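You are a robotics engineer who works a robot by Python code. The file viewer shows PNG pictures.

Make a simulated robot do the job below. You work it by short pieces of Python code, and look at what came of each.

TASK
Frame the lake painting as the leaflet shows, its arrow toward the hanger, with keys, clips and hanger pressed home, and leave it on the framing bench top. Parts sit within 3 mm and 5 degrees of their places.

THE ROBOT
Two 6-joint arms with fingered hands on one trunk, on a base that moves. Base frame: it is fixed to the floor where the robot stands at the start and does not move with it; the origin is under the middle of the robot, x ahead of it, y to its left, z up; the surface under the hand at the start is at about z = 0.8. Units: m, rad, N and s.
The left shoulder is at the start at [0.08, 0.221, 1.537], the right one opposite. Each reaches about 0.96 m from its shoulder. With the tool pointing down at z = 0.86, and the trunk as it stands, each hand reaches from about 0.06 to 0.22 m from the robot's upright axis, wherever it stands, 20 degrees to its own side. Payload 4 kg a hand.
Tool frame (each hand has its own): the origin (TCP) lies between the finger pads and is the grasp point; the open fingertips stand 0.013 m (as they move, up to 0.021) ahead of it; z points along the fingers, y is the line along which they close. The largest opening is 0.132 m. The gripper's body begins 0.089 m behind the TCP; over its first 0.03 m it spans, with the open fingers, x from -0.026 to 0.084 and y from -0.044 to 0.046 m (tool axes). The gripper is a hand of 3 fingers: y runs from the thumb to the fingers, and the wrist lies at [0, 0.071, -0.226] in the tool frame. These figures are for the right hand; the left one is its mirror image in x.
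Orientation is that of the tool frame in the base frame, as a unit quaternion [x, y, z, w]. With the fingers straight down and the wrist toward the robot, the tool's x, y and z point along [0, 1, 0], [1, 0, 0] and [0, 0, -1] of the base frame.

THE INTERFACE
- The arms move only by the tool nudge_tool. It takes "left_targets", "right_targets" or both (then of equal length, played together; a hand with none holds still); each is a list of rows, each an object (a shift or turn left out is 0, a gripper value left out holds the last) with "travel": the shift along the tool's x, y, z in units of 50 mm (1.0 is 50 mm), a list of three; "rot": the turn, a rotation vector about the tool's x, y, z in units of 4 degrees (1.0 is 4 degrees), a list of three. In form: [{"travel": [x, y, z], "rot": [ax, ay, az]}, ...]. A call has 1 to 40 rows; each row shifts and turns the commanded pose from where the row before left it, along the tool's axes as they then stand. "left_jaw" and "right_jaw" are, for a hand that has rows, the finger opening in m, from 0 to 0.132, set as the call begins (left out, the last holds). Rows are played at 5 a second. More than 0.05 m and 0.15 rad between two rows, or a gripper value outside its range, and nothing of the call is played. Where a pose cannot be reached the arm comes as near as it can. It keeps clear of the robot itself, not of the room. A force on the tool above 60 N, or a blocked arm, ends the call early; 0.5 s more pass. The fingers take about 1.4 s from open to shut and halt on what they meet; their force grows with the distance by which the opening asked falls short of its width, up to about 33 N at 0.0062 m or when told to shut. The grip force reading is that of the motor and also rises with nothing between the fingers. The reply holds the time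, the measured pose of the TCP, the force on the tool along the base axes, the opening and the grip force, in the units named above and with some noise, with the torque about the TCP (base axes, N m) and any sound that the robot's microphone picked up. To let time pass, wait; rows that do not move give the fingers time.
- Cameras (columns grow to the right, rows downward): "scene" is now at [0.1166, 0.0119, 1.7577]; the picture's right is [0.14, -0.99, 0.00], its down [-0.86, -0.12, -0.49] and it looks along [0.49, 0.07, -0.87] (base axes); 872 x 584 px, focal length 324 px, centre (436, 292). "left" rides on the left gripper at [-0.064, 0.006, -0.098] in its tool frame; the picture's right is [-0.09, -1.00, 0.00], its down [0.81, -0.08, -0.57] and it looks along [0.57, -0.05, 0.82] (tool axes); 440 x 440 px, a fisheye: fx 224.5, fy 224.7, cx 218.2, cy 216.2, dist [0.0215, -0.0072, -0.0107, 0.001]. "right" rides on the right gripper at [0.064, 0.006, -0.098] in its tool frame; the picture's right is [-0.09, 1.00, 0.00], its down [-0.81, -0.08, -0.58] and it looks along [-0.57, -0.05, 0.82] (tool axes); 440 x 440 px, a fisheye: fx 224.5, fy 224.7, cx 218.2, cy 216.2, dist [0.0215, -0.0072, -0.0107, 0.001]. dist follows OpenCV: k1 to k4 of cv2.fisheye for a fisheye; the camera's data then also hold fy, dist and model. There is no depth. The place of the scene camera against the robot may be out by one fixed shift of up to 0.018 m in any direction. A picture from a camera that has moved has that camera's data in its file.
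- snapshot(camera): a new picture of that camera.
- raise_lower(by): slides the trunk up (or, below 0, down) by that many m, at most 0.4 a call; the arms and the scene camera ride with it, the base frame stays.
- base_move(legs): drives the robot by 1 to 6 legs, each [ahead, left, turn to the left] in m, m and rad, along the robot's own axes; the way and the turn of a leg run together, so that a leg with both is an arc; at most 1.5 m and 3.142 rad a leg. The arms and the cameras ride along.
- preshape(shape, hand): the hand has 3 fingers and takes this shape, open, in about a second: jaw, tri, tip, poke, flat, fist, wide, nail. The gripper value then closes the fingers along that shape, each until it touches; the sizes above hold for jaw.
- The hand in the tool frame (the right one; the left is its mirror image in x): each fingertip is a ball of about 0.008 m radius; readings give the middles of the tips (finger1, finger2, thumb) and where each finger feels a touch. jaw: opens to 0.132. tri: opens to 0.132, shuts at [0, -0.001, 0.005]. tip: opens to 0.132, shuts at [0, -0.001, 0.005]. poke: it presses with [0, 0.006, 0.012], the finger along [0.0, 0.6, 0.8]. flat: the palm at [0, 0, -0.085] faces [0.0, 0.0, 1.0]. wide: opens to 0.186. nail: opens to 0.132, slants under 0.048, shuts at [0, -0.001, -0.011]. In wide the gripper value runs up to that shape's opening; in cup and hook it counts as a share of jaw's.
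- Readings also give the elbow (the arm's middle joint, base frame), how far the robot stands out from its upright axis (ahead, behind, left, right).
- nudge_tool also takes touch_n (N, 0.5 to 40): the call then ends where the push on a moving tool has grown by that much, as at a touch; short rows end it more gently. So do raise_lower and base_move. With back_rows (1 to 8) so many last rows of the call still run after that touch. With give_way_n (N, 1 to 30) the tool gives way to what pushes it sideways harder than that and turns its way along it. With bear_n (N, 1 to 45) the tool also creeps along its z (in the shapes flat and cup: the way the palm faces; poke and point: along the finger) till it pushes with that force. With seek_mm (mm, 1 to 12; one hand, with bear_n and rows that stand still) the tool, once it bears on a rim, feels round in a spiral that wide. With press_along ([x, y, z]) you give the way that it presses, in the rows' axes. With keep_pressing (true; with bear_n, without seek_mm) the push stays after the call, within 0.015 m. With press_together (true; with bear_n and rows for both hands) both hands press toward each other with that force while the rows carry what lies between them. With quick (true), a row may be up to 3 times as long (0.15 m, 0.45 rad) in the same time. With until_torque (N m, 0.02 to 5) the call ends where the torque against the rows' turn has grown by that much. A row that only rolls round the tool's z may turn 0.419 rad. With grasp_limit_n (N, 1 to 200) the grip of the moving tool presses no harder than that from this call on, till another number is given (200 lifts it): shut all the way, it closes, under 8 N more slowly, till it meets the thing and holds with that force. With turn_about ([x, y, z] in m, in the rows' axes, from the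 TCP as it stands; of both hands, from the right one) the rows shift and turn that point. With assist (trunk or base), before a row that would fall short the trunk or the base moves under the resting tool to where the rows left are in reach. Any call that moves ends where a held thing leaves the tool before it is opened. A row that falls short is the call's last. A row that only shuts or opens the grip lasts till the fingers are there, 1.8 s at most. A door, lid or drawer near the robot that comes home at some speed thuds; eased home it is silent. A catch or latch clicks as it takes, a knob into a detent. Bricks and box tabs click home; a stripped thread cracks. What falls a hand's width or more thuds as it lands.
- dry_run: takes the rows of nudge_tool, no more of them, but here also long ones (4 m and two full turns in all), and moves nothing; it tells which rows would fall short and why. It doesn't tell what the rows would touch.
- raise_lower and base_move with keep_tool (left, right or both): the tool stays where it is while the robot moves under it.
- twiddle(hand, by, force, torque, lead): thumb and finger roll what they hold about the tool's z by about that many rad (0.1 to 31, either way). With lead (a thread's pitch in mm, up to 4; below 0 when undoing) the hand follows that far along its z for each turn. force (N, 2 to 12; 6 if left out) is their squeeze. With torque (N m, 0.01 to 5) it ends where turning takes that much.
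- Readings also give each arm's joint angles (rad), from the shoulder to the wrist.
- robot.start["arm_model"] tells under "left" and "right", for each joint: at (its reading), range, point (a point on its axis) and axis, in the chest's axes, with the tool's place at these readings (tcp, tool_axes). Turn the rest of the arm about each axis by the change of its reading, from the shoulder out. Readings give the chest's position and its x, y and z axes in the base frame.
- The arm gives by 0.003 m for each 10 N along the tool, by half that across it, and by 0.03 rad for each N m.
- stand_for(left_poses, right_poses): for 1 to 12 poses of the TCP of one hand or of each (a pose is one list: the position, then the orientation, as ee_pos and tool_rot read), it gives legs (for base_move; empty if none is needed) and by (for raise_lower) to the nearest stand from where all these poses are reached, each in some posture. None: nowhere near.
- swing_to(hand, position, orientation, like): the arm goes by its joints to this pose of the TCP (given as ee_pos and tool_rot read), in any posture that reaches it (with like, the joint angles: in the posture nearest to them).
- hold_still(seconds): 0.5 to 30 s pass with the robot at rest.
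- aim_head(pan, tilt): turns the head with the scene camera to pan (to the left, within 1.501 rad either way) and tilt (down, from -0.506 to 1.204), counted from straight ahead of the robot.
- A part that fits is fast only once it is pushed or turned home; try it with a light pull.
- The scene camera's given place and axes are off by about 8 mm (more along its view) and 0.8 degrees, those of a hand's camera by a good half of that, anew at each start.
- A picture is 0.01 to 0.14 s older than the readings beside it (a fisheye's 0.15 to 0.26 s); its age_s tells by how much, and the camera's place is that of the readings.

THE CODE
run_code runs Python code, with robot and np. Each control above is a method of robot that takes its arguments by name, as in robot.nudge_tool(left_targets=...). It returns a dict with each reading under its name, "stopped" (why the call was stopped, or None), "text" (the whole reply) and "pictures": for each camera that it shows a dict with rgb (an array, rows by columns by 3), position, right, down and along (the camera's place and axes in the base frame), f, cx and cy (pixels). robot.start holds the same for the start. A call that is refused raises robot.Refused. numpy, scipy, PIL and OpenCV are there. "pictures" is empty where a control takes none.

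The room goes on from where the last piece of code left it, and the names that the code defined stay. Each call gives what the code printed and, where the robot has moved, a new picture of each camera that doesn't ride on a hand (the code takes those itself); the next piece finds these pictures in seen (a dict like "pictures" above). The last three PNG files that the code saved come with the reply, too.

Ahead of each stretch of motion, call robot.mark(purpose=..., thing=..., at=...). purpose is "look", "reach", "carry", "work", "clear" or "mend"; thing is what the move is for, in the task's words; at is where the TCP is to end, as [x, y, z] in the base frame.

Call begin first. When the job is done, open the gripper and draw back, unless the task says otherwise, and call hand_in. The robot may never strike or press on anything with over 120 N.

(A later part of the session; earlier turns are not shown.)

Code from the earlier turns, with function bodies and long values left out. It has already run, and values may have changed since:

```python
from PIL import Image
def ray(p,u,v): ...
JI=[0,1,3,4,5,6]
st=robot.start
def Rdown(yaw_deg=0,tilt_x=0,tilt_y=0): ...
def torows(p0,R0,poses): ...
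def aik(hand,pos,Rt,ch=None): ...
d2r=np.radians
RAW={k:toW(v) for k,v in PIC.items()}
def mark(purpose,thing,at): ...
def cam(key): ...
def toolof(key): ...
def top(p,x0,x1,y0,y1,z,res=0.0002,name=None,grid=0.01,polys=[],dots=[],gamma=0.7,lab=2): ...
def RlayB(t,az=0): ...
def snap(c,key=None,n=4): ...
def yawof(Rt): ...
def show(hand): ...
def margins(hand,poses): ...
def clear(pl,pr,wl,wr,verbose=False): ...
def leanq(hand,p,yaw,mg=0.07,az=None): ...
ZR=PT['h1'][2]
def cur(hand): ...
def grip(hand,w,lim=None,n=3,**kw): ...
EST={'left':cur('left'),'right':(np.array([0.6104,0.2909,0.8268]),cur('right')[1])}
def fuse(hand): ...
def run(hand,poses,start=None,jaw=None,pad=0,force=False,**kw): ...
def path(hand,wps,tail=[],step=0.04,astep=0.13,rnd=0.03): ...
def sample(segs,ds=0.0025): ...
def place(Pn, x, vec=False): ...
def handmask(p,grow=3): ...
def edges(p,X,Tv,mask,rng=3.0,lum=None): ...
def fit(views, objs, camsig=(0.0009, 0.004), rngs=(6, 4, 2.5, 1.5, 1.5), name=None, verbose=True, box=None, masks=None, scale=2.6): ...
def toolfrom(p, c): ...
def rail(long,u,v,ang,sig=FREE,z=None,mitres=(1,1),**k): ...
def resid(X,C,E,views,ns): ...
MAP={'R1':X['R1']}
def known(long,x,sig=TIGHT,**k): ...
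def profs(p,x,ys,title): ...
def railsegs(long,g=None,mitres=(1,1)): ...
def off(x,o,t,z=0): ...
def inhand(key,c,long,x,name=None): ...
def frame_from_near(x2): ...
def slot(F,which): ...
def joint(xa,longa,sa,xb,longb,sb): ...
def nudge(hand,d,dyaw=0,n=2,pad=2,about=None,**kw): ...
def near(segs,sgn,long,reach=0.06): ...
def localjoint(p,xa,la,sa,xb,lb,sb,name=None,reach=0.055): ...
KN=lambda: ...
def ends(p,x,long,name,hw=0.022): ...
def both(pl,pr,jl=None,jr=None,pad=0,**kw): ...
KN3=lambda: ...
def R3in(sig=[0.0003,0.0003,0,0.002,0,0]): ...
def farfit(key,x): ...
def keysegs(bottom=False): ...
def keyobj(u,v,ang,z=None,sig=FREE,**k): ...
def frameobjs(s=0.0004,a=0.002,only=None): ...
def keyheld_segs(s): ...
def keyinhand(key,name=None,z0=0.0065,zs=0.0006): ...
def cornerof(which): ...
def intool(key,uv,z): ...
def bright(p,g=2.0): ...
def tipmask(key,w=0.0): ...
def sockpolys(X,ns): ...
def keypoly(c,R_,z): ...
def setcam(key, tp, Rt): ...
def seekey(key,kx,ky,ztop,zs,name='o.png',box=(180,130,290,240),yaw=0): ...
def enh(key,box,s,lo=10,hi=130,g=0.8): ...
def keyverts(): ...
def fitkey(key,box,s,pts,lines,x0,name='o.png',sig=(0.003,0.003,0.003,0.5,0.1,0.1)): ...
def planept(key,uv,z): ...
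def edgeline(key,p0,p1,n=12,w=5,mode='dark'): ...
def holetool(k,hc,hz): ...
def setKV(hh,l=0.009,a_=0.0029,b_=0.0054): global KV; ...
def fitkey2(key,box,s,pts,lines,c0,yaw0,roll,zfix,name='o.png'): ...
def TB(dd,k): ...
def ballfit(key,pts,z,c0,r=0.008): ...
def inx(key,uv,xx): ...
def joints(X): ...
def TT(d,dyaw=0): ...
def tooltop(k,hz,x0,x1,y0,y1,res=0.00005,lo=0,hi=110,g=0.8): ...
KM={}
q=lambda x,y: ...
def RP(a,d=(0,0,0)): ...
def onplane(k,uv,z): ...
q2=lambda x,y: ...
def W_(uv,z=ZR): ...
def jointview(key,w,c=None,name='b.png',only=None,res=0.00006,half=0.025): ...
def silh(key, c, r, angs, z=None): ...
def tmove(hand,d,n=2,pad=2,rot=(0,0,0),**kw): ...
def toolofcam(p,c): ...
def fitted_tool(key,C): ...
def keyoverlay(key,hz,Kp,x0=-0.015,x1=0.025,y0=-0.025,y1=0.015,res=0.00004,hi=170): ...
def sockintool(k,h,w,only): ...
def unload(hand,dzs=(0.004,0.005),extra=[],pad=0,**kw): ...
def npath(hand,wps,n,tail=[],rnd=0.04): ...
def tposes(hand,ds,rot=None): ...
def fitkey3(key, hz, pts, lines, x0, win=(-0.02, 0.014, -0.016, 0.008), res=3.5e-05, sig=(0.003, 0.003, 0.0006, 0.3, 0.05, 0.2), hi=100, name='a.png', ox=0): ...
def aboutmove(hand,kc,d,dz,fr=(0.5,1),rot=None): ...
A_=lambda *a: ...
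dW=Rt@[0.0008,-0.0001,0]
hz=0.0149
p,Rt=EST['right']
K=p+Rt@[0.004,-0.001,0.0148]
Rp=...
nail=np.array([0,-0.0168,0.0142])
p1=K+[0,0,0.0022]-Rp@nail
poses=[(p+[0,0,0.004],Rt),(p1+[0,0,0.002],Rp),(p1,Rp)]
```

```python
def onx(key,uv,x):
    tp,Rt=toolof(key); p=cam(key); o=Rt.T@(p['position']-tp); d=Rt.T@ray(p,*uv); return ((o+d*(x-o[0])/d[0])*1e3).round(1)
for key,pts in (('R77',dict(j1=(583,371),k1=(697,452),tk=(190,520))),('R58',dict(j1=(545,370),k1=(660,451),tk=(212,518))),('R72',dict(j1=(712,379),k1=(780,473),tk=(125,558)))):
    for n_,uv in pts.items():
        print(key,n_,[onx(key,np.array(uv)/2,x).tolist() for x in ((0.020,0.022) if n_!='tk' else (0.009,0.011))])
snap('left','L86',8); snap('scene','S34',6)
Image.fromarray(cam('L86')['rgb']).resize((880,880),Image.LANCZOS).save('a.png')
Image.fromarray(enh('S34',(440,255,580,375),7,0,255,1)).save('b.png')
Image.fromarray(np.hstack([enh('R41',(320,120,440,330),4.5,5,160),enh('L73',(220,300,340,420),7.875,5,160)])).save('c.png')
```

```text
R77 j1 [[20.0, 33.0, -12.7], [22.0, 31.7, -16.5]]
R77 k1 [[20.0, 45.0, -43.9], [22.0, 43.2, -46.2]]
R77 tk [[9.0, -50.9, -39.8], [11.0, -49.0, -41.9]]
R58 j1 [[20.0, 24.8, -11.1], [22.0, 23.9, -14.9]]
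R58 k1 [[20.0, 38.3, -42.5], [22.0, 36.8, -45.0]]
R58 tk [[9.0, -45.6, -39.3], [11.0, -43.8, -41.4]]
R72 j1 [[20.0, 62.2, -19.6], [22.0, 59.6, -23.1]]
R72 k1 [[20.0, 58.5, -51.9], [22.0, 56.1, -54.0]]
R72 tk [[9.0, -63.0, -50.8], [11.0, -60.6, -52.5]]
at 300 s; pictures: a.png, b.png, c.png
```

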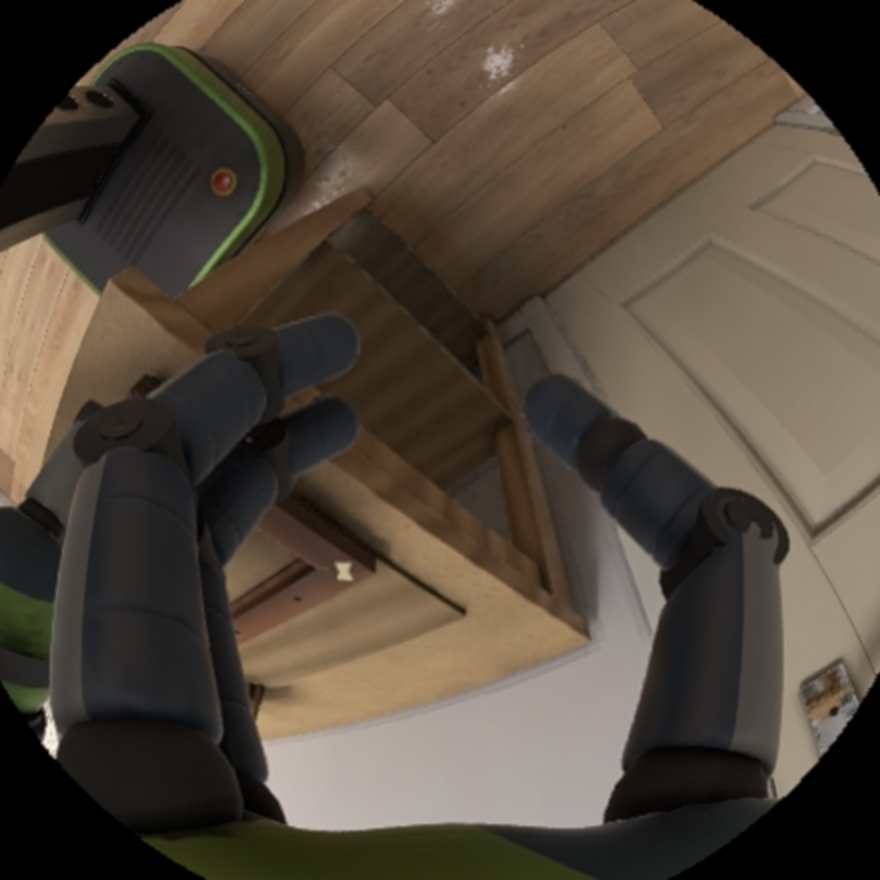

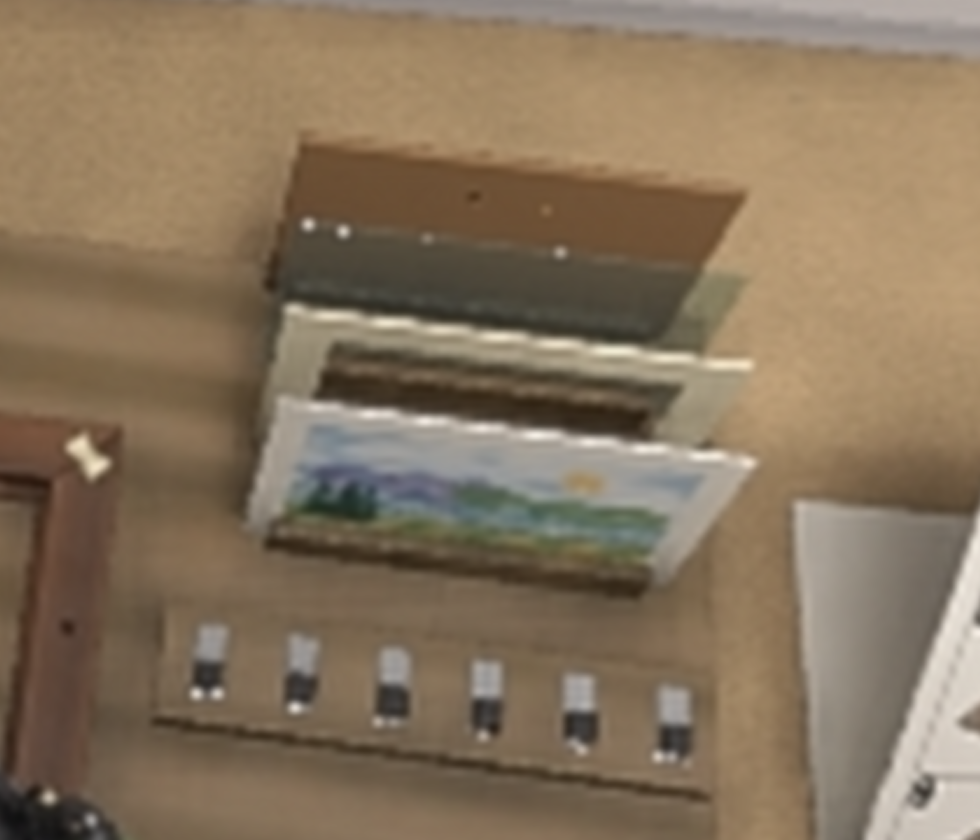

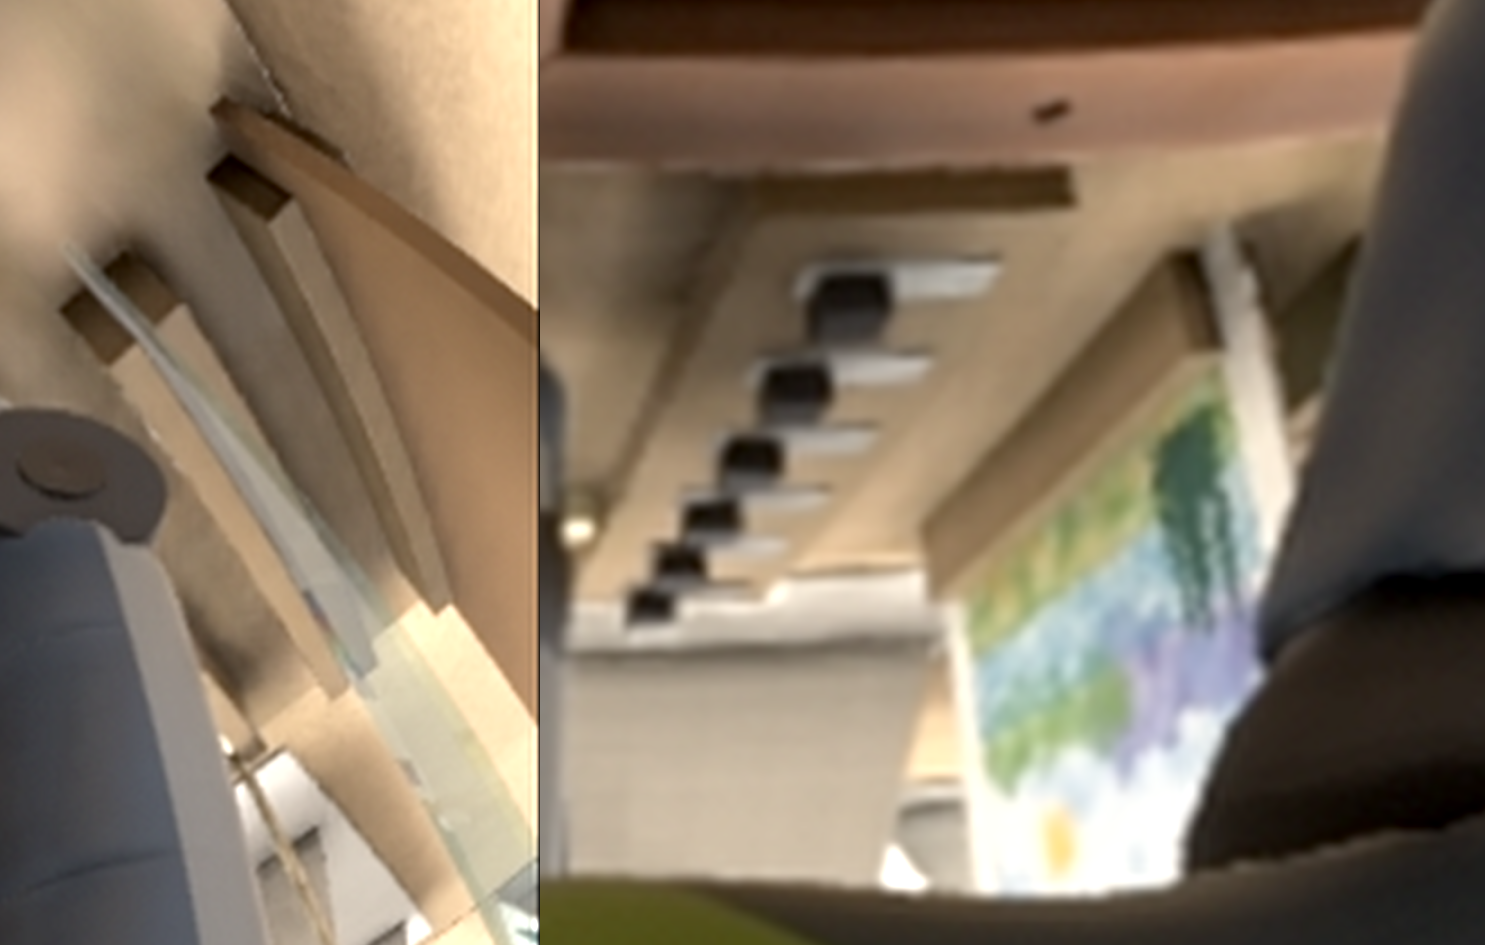

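```python
import inspect
from PIL import Image
import os
print(os.getcwd())
s=snap('scene','S35'); l=snap('left','L87'); r=snap('right','R88')
Image.fromarray(RAW['S35']['rgb']).resize((1744,1168),Image.LANCZOS).save('a.png')
Image.fromarray(RAW['L87']['rgb']).resize((1100,1100),Image.LANCZOS).save('b.png')
Image.fromarray(RAW['R88']['rgb']).resize((1100,1100),Image.LANCZOS).save('c.png')
show('left');show('right'); print(st['text'] if 'text' in st else '')
```

```text
/workdir/runs/start0
left pos [0.5474 0.5817 0.9113] yaw -135.24 z [ 0.0053  0.0018 -1.    ] F [-0.8  0.9 -0.2] T [0.01 0.01 0.01] w 0.042 g 0.1 q [ 0.38 -0.22  1.92 -0.29 -1.06 -2.68]
right pos [0.4937 0.4066 0.8404] yaw -76.07 z [ 0.0218 -0.0907 -0.9956] F [-3.6 -2.7 25.2] T [0.28 0.17 0.05] w 0.0126 g 0.0 q [-0.92  0.28  1.16  0.52 -1.09  2.08]
time: 300.5
left_ee_pos: [0.4769, 0.6408, 0.9113]
left_tool_rot: [0.944, -0.331, 0.002, -0.002]
left_wrist_force: [-0.9, 0.8, -0.2]
left_mean force: [0.03, -0.03, 0.01]
left_torque: [0.01, 0.01, 0.01]
left_width: 0.042
left_finger_force: 0.1
left_shape: tip
left_fingertips: [[-0.0124, 0.0293, 0.0054], [0.0118, 0.029, 0.0055], [-0.0005, -0.0304, 0.0041]]
left_joint angles: [0.379, -0.216, 0.0, 1.922, -0.291, -1.065, -2.679]
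left_elbow: [0.1269, 0.4214, 1.1254]
right_ee_pos: [0.4437, 0.4607, 0.8404]
right_tool_rot: [0.983, 0.178, 0.008, 0.046]
right_wrist_force: [-3.3, -3.1, 25.2]
right_mean force: [-3.7, -0.03, 18.58]
right_torque: [0.26, 0.2, 0.05]
right_width: 0.0126
right_finger_force: 0.0
right_shape: tip
right_fingertips: [[0.0119, 0.0152, 0.0054], [-0.0119, 0.0153, 0.0053], [-0.0001, -0.0137, 0.0045]]
right_touch: [-, -, [-0.0012, -0.0139, 0.0141]]
right_joint angles: [-0.922, 0.279, 0.0, 1.161, 0.524, -1.094, 2.084]
right_elbow: [0.2885, 0.1268, 1.1528]
right joints allow a turn about the tool's z of: [0.698, -1.396]
trunk travel left (down, up): [-0.754, 0.086]
robot x, y, heading: [0.1135, 0.2176, 0.114]
stands out: [0.467, 0.29, 0.447, 0.321]
chest position: [0.1128, 0.2171, 1.5015]
chest axes: [[0.9936, 0.1127, 0.0005], [-0.1127, 0.9936, 0.0001], [-0.0005, -0.0002, 1.0]]
head pan, tilt: [0.138, 1.052]
heard: snap
at 300 s; pictures: a.png, b.png, c.png
```

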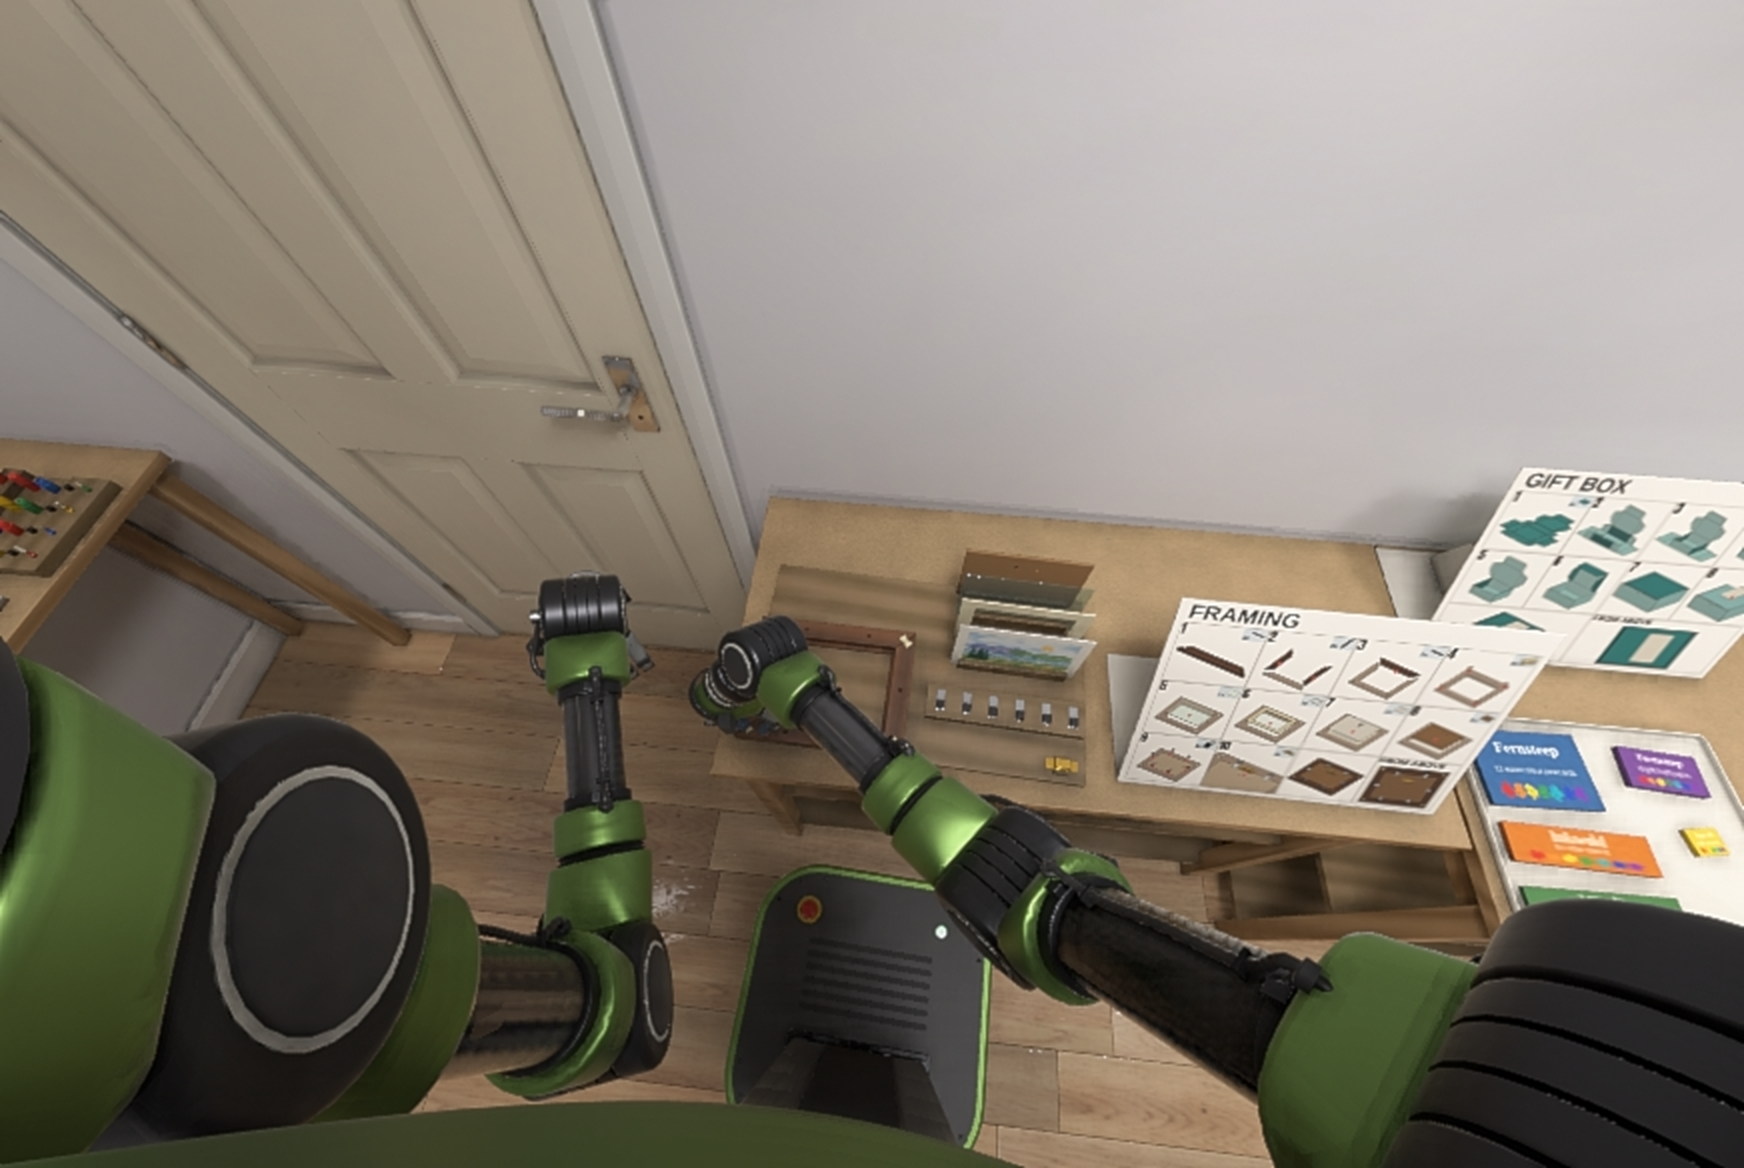

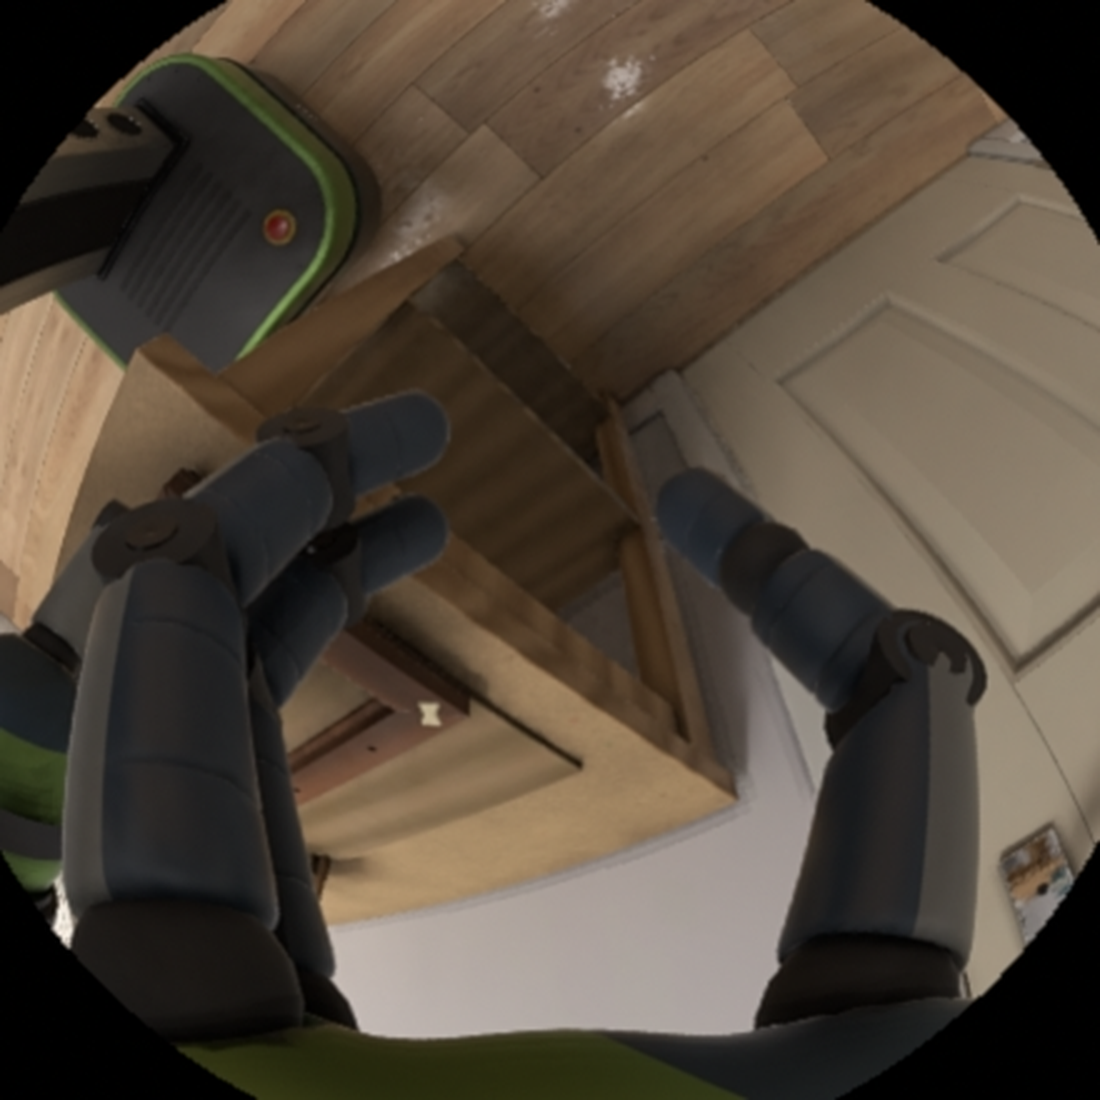

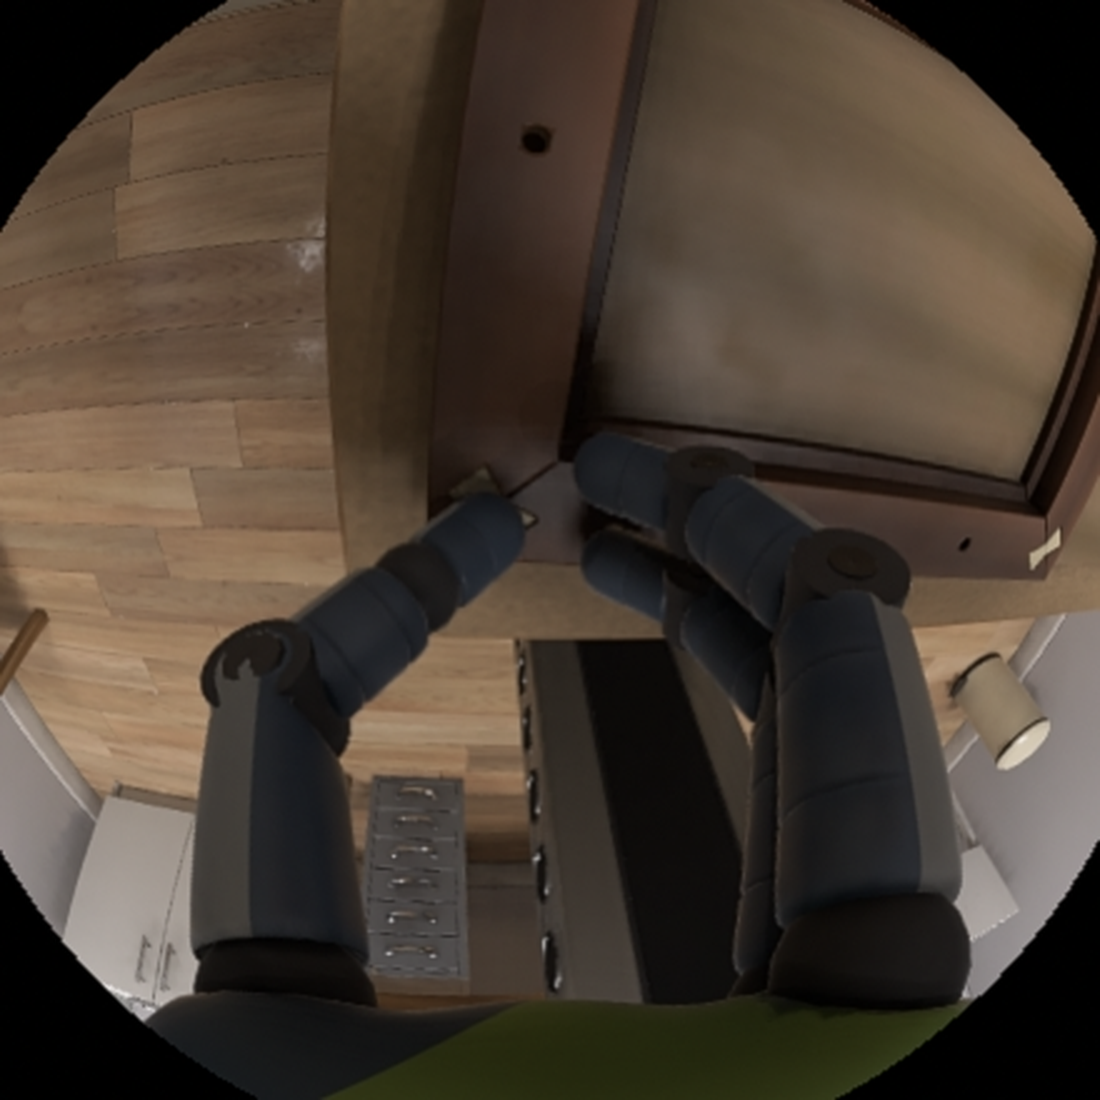

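```python
p,Rt=fuse('right'); EST['right']=(p+Rt@np.array([0,0,0.0115]),Rt)
tgt=np.array([0.555,0.305,0.925])
ps=path('right',[(p+np.array([0,0,0.025]),Rt),(tgt,Rdown(-88))],rnd=0.02)
for a in ps: print(a[0].round(4),round(yawof(a[1]),1))
print(margins('right',ps))
pl=[EST['left']]*len(ps); clear(pl,ps,0.042,0.014)
mark('clear','last key',tgt)
r=run('right',ps,pad=3)
snap('right','R89'); snap('scene','S36')
Image.fromarray(RAW['R89']['rgb']).resize((1100,1100),Image.LANCZOS).save('a.png')
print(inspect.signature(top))
```

```text
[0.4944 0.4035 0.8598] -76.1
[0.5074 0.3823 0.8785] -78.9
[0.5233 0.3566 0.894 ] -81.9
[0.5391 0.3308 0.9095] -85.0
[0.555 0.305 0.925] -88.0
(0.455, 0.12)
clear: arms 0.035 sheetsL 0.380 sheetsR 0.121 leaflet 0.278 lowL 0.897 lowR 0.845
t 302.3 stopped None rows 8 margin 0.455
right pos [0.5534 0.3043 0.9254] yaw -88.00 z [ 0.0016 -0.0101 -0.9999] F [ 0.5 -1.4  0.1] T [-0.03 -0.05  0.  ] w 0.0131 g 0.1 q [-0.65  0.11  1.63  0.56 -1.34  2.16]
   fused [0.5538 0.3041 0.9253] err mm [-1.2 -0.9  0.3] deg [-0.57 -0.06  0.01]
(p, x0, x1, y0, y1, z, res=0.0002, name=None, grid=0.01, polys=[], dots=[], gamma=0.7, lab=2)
at 302 s; pictures: scene, a.png
```

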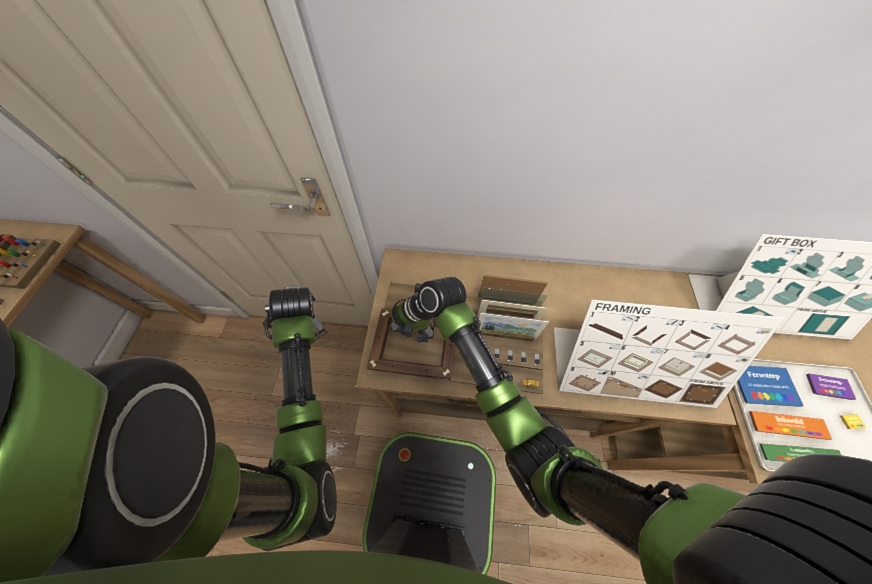

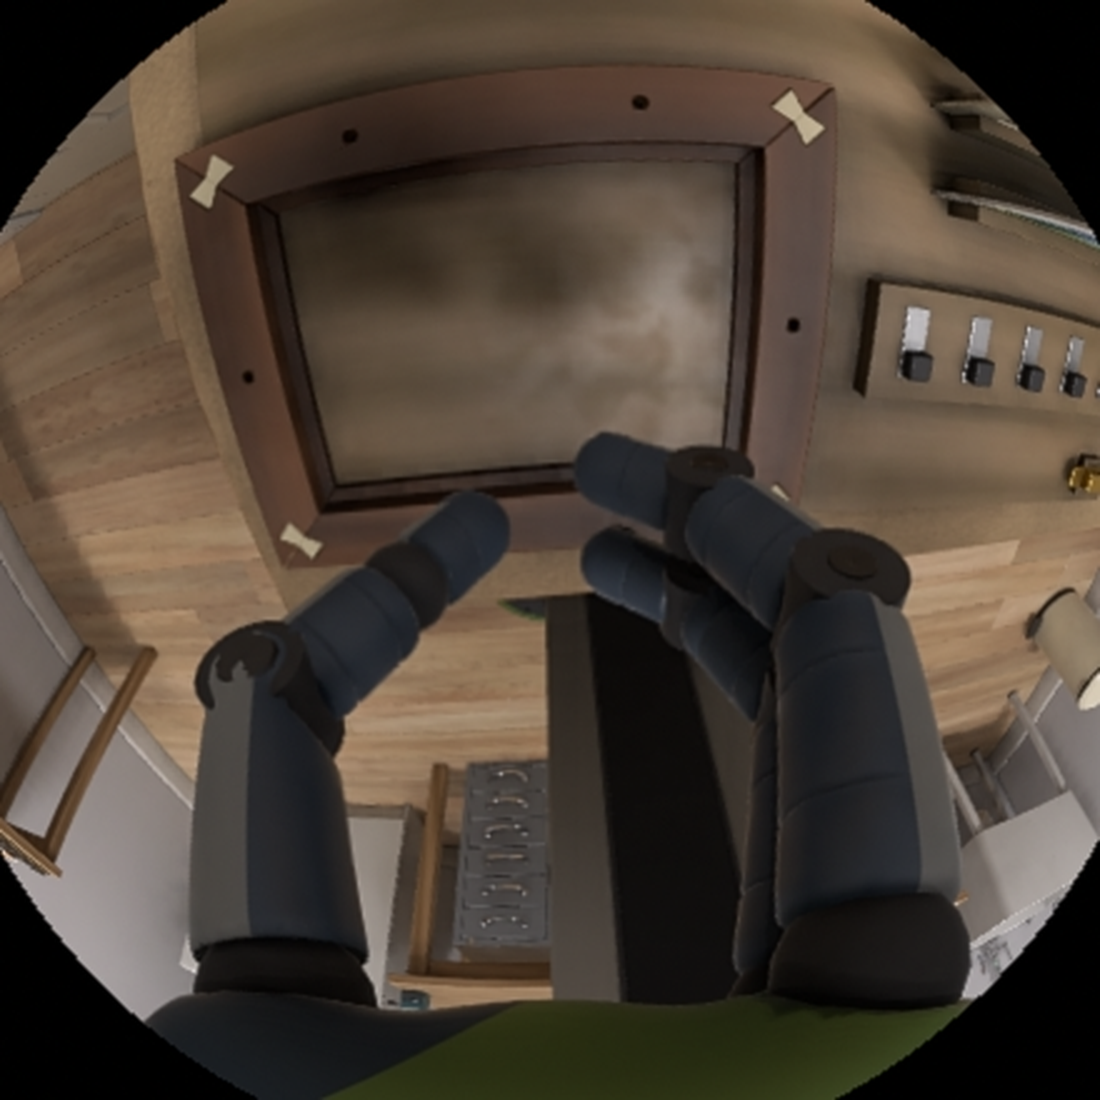

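```python
snap('right','R89',n=8)
X,cams,E=fit('R89',frameobjs(0.003,0.03),camsig=(0.0005,0.004),name='a.png',box=(40,10,360,250),scale=5)
joints(X)
t=top(cams['R89'],0.46,0.68,0.18,0.45,ZR,res=0.0002,gamma=0.6); Image.fromarray(t).save('b.png')
```

```text
cam R89 d mm [-0.03 -0.03 -0.59] deg [-0.14 -0.03  0.05]
  R1 [0.5748 0.2087 0.8238] yaw -90.22  n 143 mad 0.40
  R2 [0.4923 0.3131 0.8238] yaw 180.99  n 77 mad 0.16
  R3 [0.5696 0.4184 0.8238] yaw 90.28  n 160 mad 0.21
  R4 [0.6521 0.3137 0.8238] yaw 1.61  n 208 mad 0.20
NL [0.491  0.4171] d [-0.6   0.16] gap -0.32 slide -0.54 ang -0.71
NR [0.4954 0.2095] d [1.03 0.6 ] gap 0.3 slide 1.15 ang -1.21
FR [0.654  0.2095] d [0.45 0.62] gap 0.76 slide 0.12 ang 1.82
FL [0.6484 0.4177] d [-0.14 -0.36] gap 0.14 slide 0.36 ang 1.33
at 302 s; pictures: a.png, b.png
```

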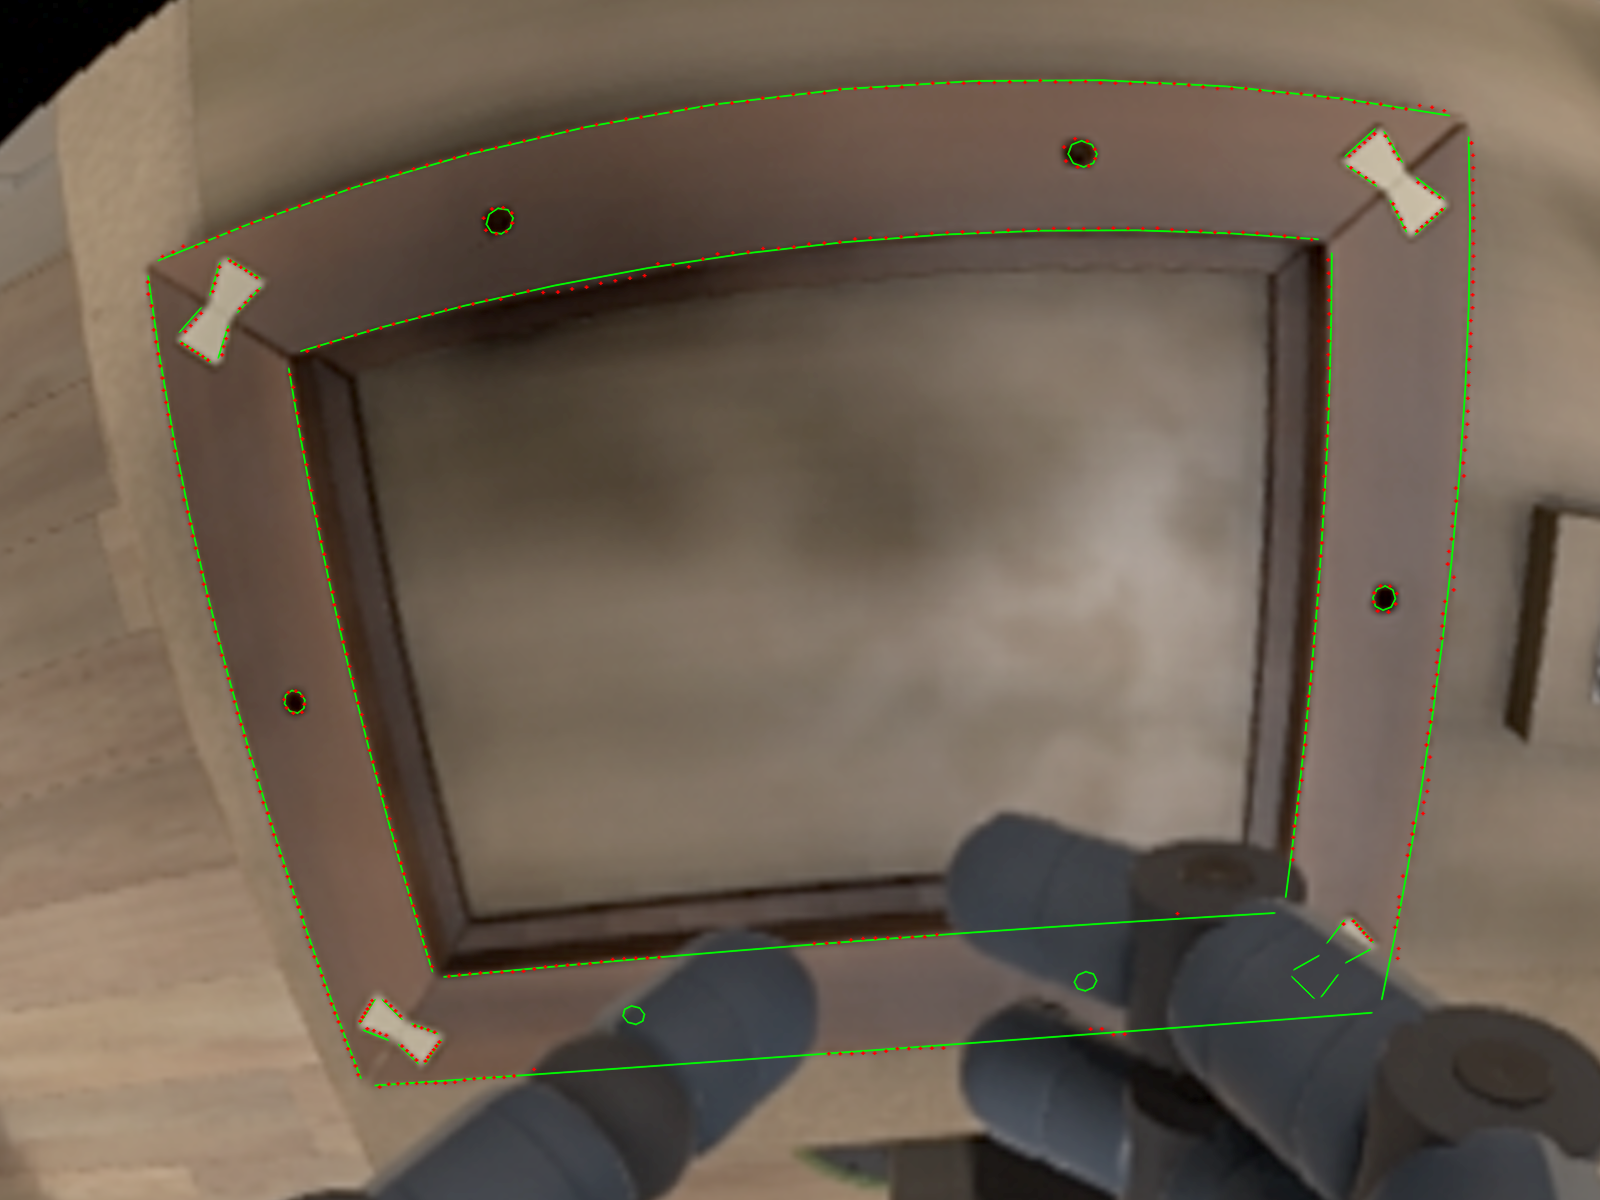

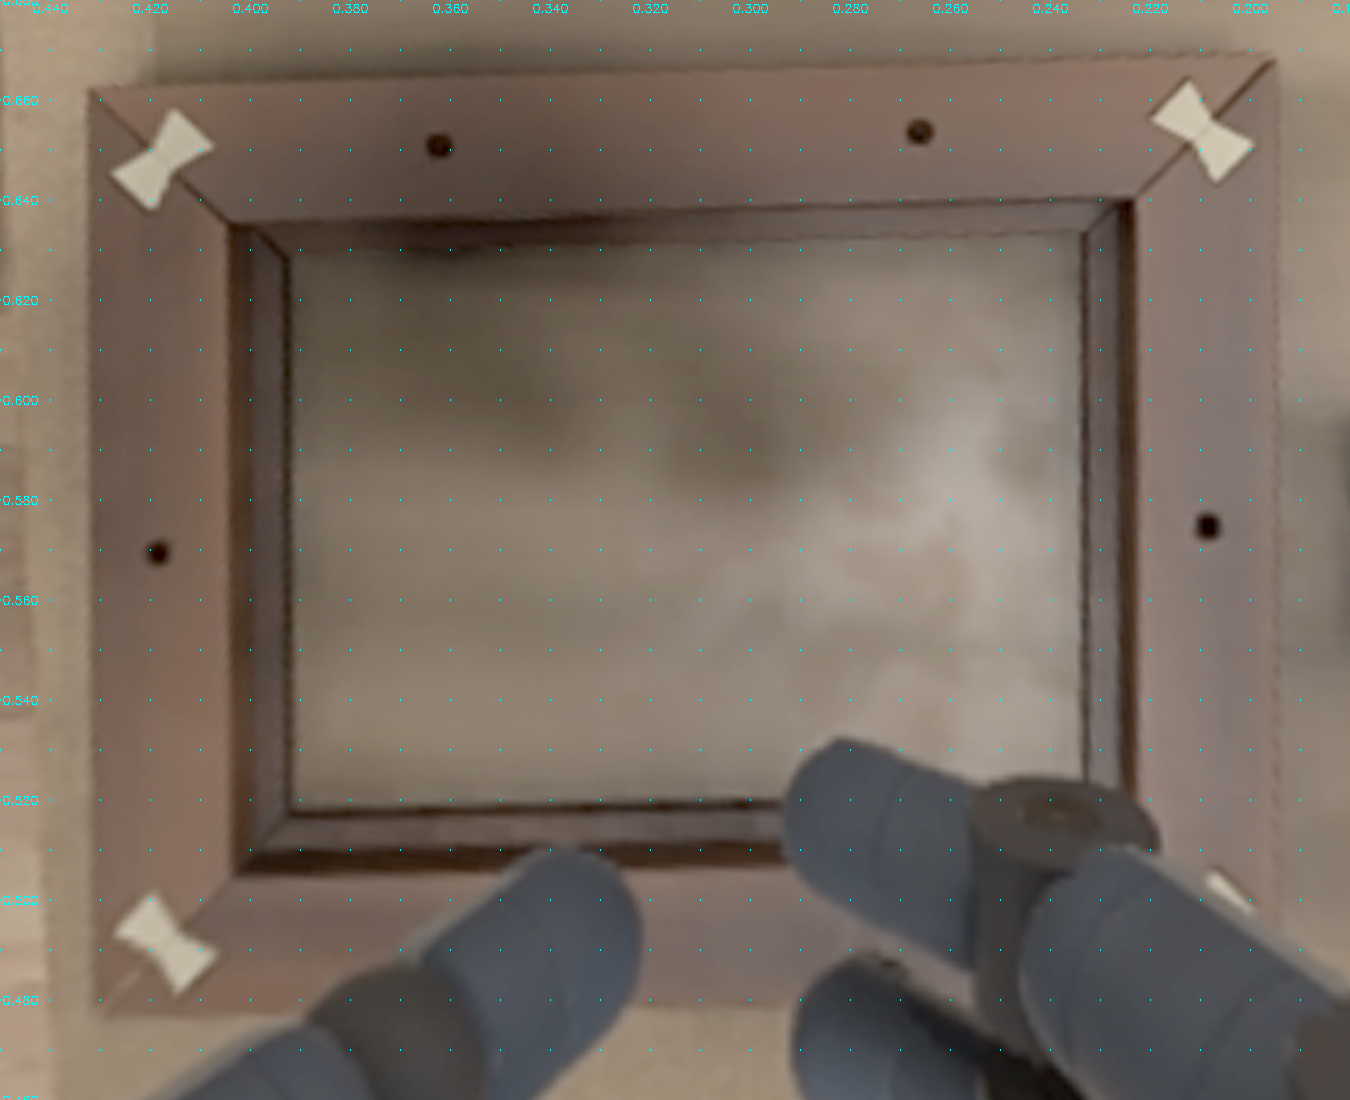

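```python
for k in X: MAP[k]=X[k].copy()
def qof(hand,p,Rt):
    o=aik(hand,np.array(p),Rt); return [(round(m,2),q[JI].round(2).tolist()) for m,q in o]
print(KM['left']['rg'][JI].T)
print('pick')
for u in (0.634,0.714,0.754): print(u,qof('left',(u,0.0485,0.934),Rdown(-180)))
for v in (0.15,0.25,0.31): print(v,qof('left',(0.714,v,0.965),Rdown(-180)))
for t in (80,70,60,50,40,30,25,20,15):
    p=(0.6376-0.125*np.cos(d2r(t)),0.3125,0.813+0.125*np.sin(d2r(t)))
    print(t,np.round(p,3),qof('left',p,RlayB(t)))
for t in (30,40,50,60,70,80): print('low',t,qof('left',(0.52,0.3125,0.87),RlayB(t)))
t=top(cams['R89'],0.50,0.70,0.05,0.24,0.8165,res=0.0002,gamma=0.6); Image.fromarray(t).save('b.png')
```

```text
[[-1.8675 -1.1519  0.0349 -2.8623 -2.0071 -3.002 ]
 [ 1.8675  2.1642  2.5656  2.8623  2.0071  3.002 ]]
pick
0.634 [(np.float64(0.25), [-0.82, 0.36, 1.31, 2.61, 1.2, 0.89]), (np.float64(0.53), [-0.82, 0.36, 1.31, -0.53, -1.2, -2.25])]
0.714 [(np.float64(0.23), [-0.72, 0.54, 1.02, 2.64, 1.06, 0.85]), (np.float64(0.29), [-0.72, 0.54, 1.02, -0.51, -1.06, -2.29])]
0.754 [(np.float64(0.15), [-0.67, 0.67, 0.8, 2.63, 0.96, 0.86]), (np.float64(0.15), [-0.67, 0.67, 0.8, -0.51, -0.96, -2.28])]
0.15 [(np.float64(0.1), [-0.56, 0.35, 1.41, 2.76, 1.18, 0.61]), (np.float64(0.47), [-0.56, 0.35, 1.41, -0.38, -1.18, -2.53])]
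0.25 [(np.float64(-0.02), [-0.38, 0.22, 1.59, 2.88, 1.17, 0.4]), (np.float64(0.27), [-0.38, 0.22, 1.59, -0.26, -1.17, -2.74])]
0.31 [(np.float64(-0.1), [-0.25, 0.17, 1.66, 2.96, 1.16, 0.27]), (np.float64(0.13), [-0.25, 0.17, 1.66, -0.18, -1.16, -2.87])]
80 [0.616 0.312 0.936] [(np.float64(0.06), [-0.36, -0.18, 1.93, 2.8, 0.93, 0.45]), (np.float64(0.31), [-0.36, -0.18, 1.93, -0.34, -0.93, -2.69])]
70 [0.595 0.312 0.93 ] [(np.float64(0.31), [-0.43, -0.32, 1.96, 2.56, 0.72, 0.69]), (np.float64(0.55), [-0.43, -0.32, 1.96, -0.58, -0.72, -2.45])]
60 [0.575 0.312 0.921] [(np.float64(0.64), [-0.53, -0.43, 1.93, 2.11, 0.59, 1.15]), (np.float64(0.64), [-0.53, -0.43, 1.93, -1.04, -0.59, -1.99])]
50 [0.557 0.312 0.909] [(np.float64(0.66), [-0.65, -0.49, 1.83, 1.55, 0.65, 1.73]), (np.float64(0.66), [-0.65, -0.49, 1.83, -1.59, -0.65, -1.42])]
40 [0.542 0.312 0.893] [(np.float64(0.65), [-0.79, -0.5, 1.67, 1.21, 0.87, 2.11]), (np.float64(0.65), [-0.79, -0.5, 1.67, -1.94, -0.87, -1.03])]
30 [0.529 0.312 0.876] [(np.float64(0.65), [-0.92, -0.45, 1.44, 1.03, 1.16, 2.32]), (np.float64(0.65), [-0.92, -0.45, 1.44, -2.11, -1.16, -0.82])]
25 [0.524 0.312 0.866] [(np.float64(0.51), [-0.98, -0.4, 1.29, 0.98, 1.31, 2.41]), (np.float64(0.51), [-0.98, -0.4, 1.29, -2.16, -1.31, -0.74])]
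20 [0.52  0.312 0.856] [(np.float64(0.37), [-1.01, -0.33, 1.12, 0.93, 1.46, 2.49]), (np.float64(0.37), [-1.01, -0.33, 1.12, -2.21, -1.46, -0.65])]
15 [0.517 0.312 0.845] [(np.float64(0.22), [-1.04, -0.24, 0.91, 0.9, 1.62, 2.58]), (np.float64(0.22), [-1.04, -0.24, 0.91, -2.24, -1.62, -0.56])]
low 30 [(np.float64(0.63), [-0.98, -0.45, 1.42, 1.07, 1.21, 2.32]), (np.float64(0.63), [-0.98, -0.45, 1.42, -2.07, -1.21, -0.82])]
low 40 [(np.float64(0.65), [-0.9, -0.5, 1.59, 1.22, 0.99, 2.16]), (np.float64(0.65), [-0.9, -0.5, 1.59, -1.92, -0.99, -0.99])]
low 50 [(np.float64(0.63), [-0.81, -0.52, 1.72, 1.46, 0.8, 1.92]), (np.float64(0.63), [-0.81, -0.52, 1.72, -1.69, -0.8, -1.23])]
low 60 [(np.float64(0.64), [-0.7, -0.51, 1.82, 1.81, 0.67, 1.55]), (np.float64(0.64), [-0.7, -0.51, 1.82, -1.33, -0.67, -1.59])]
low 70 [(np.float64(0.63), [-0.6, -0.47, 1.88, 2.24, 0.67, 1.12]), (np.float64(0.68), [-0.6, -0.47, 1.88, -0.91, -0.67, -2.02])]
low 80 [(np.float64(0.28), [-0.51, -0.41, 1.91, 2.58, 0.78, 0.77]), (np.float64(0.63), [-0.51, -0.41, 1.91, -0.56, -0.78, -2.37])]
at 302 s; pictures: b.png
```

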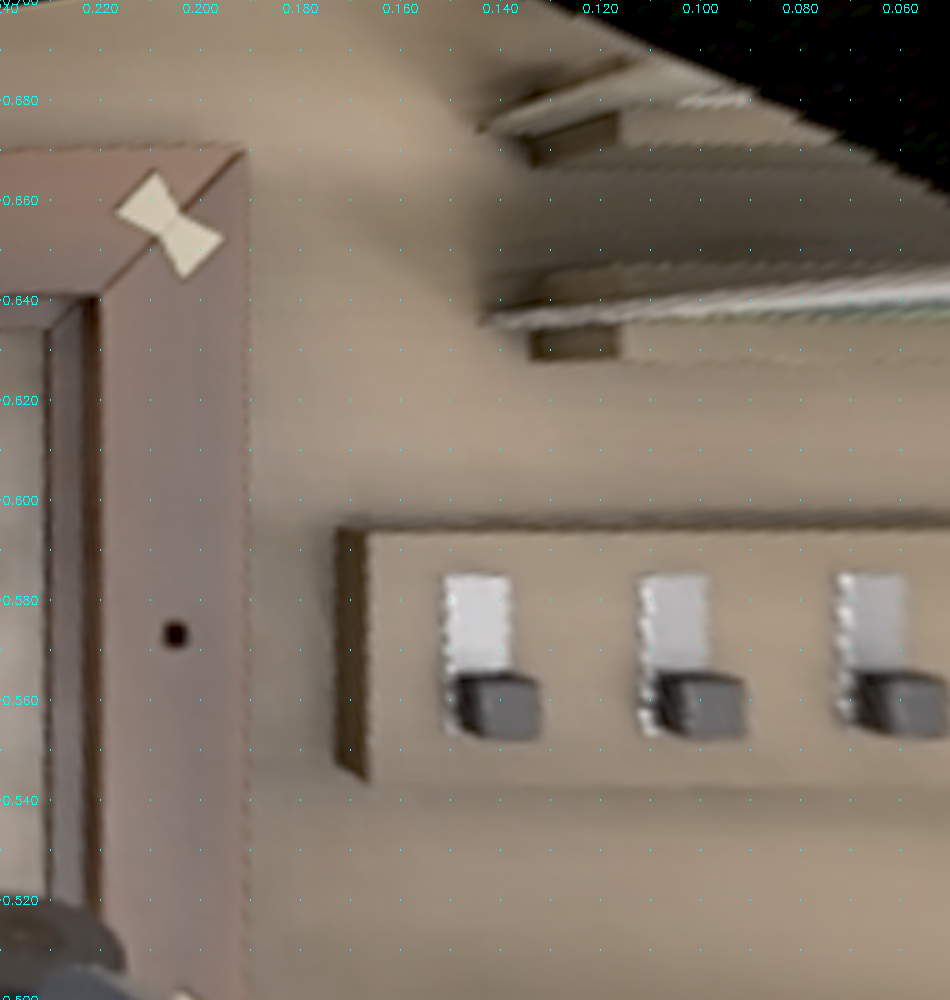

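```python
RL=Rdown(-110); RR=Rdown(-88.9)
pLq=np.array([0.5636,0.4434,0.8198])-RL@np.array([0,-0.042,0.004])
pRq=np.array([0.581,0.1835,0.8198])-RR@np.array([0,0.038,0.0054])
print(pLq,pRq)
up=np.array([0,0,1.])
n=10
pl=npath('left',[(pLq+0.05*up+np.array([0,0.01,0]),RL),(pLq+0.022*up,RL)],n,tail=[(pLq,RL,2)],rnd=0.02)
pr=npath('right',[(pRq+0.05*up,RR),(pRq+0.022*up,RR)],n,tail=[(pRq,RR,2)],rnd=0.02)
clear(pl,pr,0.066,0.06,True); print(margins('left',pl),margins('right',pr))
d=robot.dry_run(left_targets=torows(*EST['left'],pl),right_targets=torows(*EST['right'],pr)); print(d['text'])
```

```text
[0.5492 0.4039 0.8238] [0.5803 0.2215 0.8252]
[0.55  0.559 0.905] [0.558 0.291 0.917] [0.124 0.353 0.095 0.264 0.892 0.904]
[0.55  0.534 0.9  ] [0.563 0.278 0.909] [0.113 0.326 0.08  0.248 0.886 0.896]
[0.55  0.509 0.894] [0.567 0.265 0.901] [0.101 0.3   0.065 0.233 0.881 0.888]
[0.549 0.485 0.889] [0.571 0.251 0.893] [0.089 0.273 0.052 0.218 0.876 0.88 ]
[0.549 0.46  0.884] [0.575 0.238 0.885] [0.078 0.248 0.039 0.202 0.871 0.872]
[0.549 0.435 0.878] [0.579 0.226 0.876] [0.066 0.223 0.028 0.188 0.865 0.863]
[0.549 0.414 0.868] [0.58  0.222 0.863] [0.052 0.199 0.023 0.182 0.855 0.85 ]
[0.549 0.404 0.846] [0.58  0.221 0.847] [0.041 0.179 0.023 0.18  0.833 0.834]
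[0.549 0.404 0.835] [0.58  0.221 0.836] [0.041 0.174 0.023 0.179 0.822 0.823]
[0.549 0.404 0.824] [0.58  0.221 0.825] [0.041 0.169 0.023 0.178 0.811 0.812]
clear: arms 0.041 sheetsL 0.169 sheetsR 0.023 leaflet 0.178 lowL 0.811 lowR 0.812
(0.49, 0.17) (0.577, 0.05)
every row is in reach
left fingertips at the last pose, as now bent (base frame): [[0.481, 0.439, 0.818], [0.504, 0.433, 0.818], [0.506, 0.493, 0.82]]
right fingertips at the last pose, as now bent (base frame): [[0.565, 0.273, 0.823], [0.541, 0.269, 0.823], [0.549, 0.302, 0.823]]
at 302 s; pictures: scene
```

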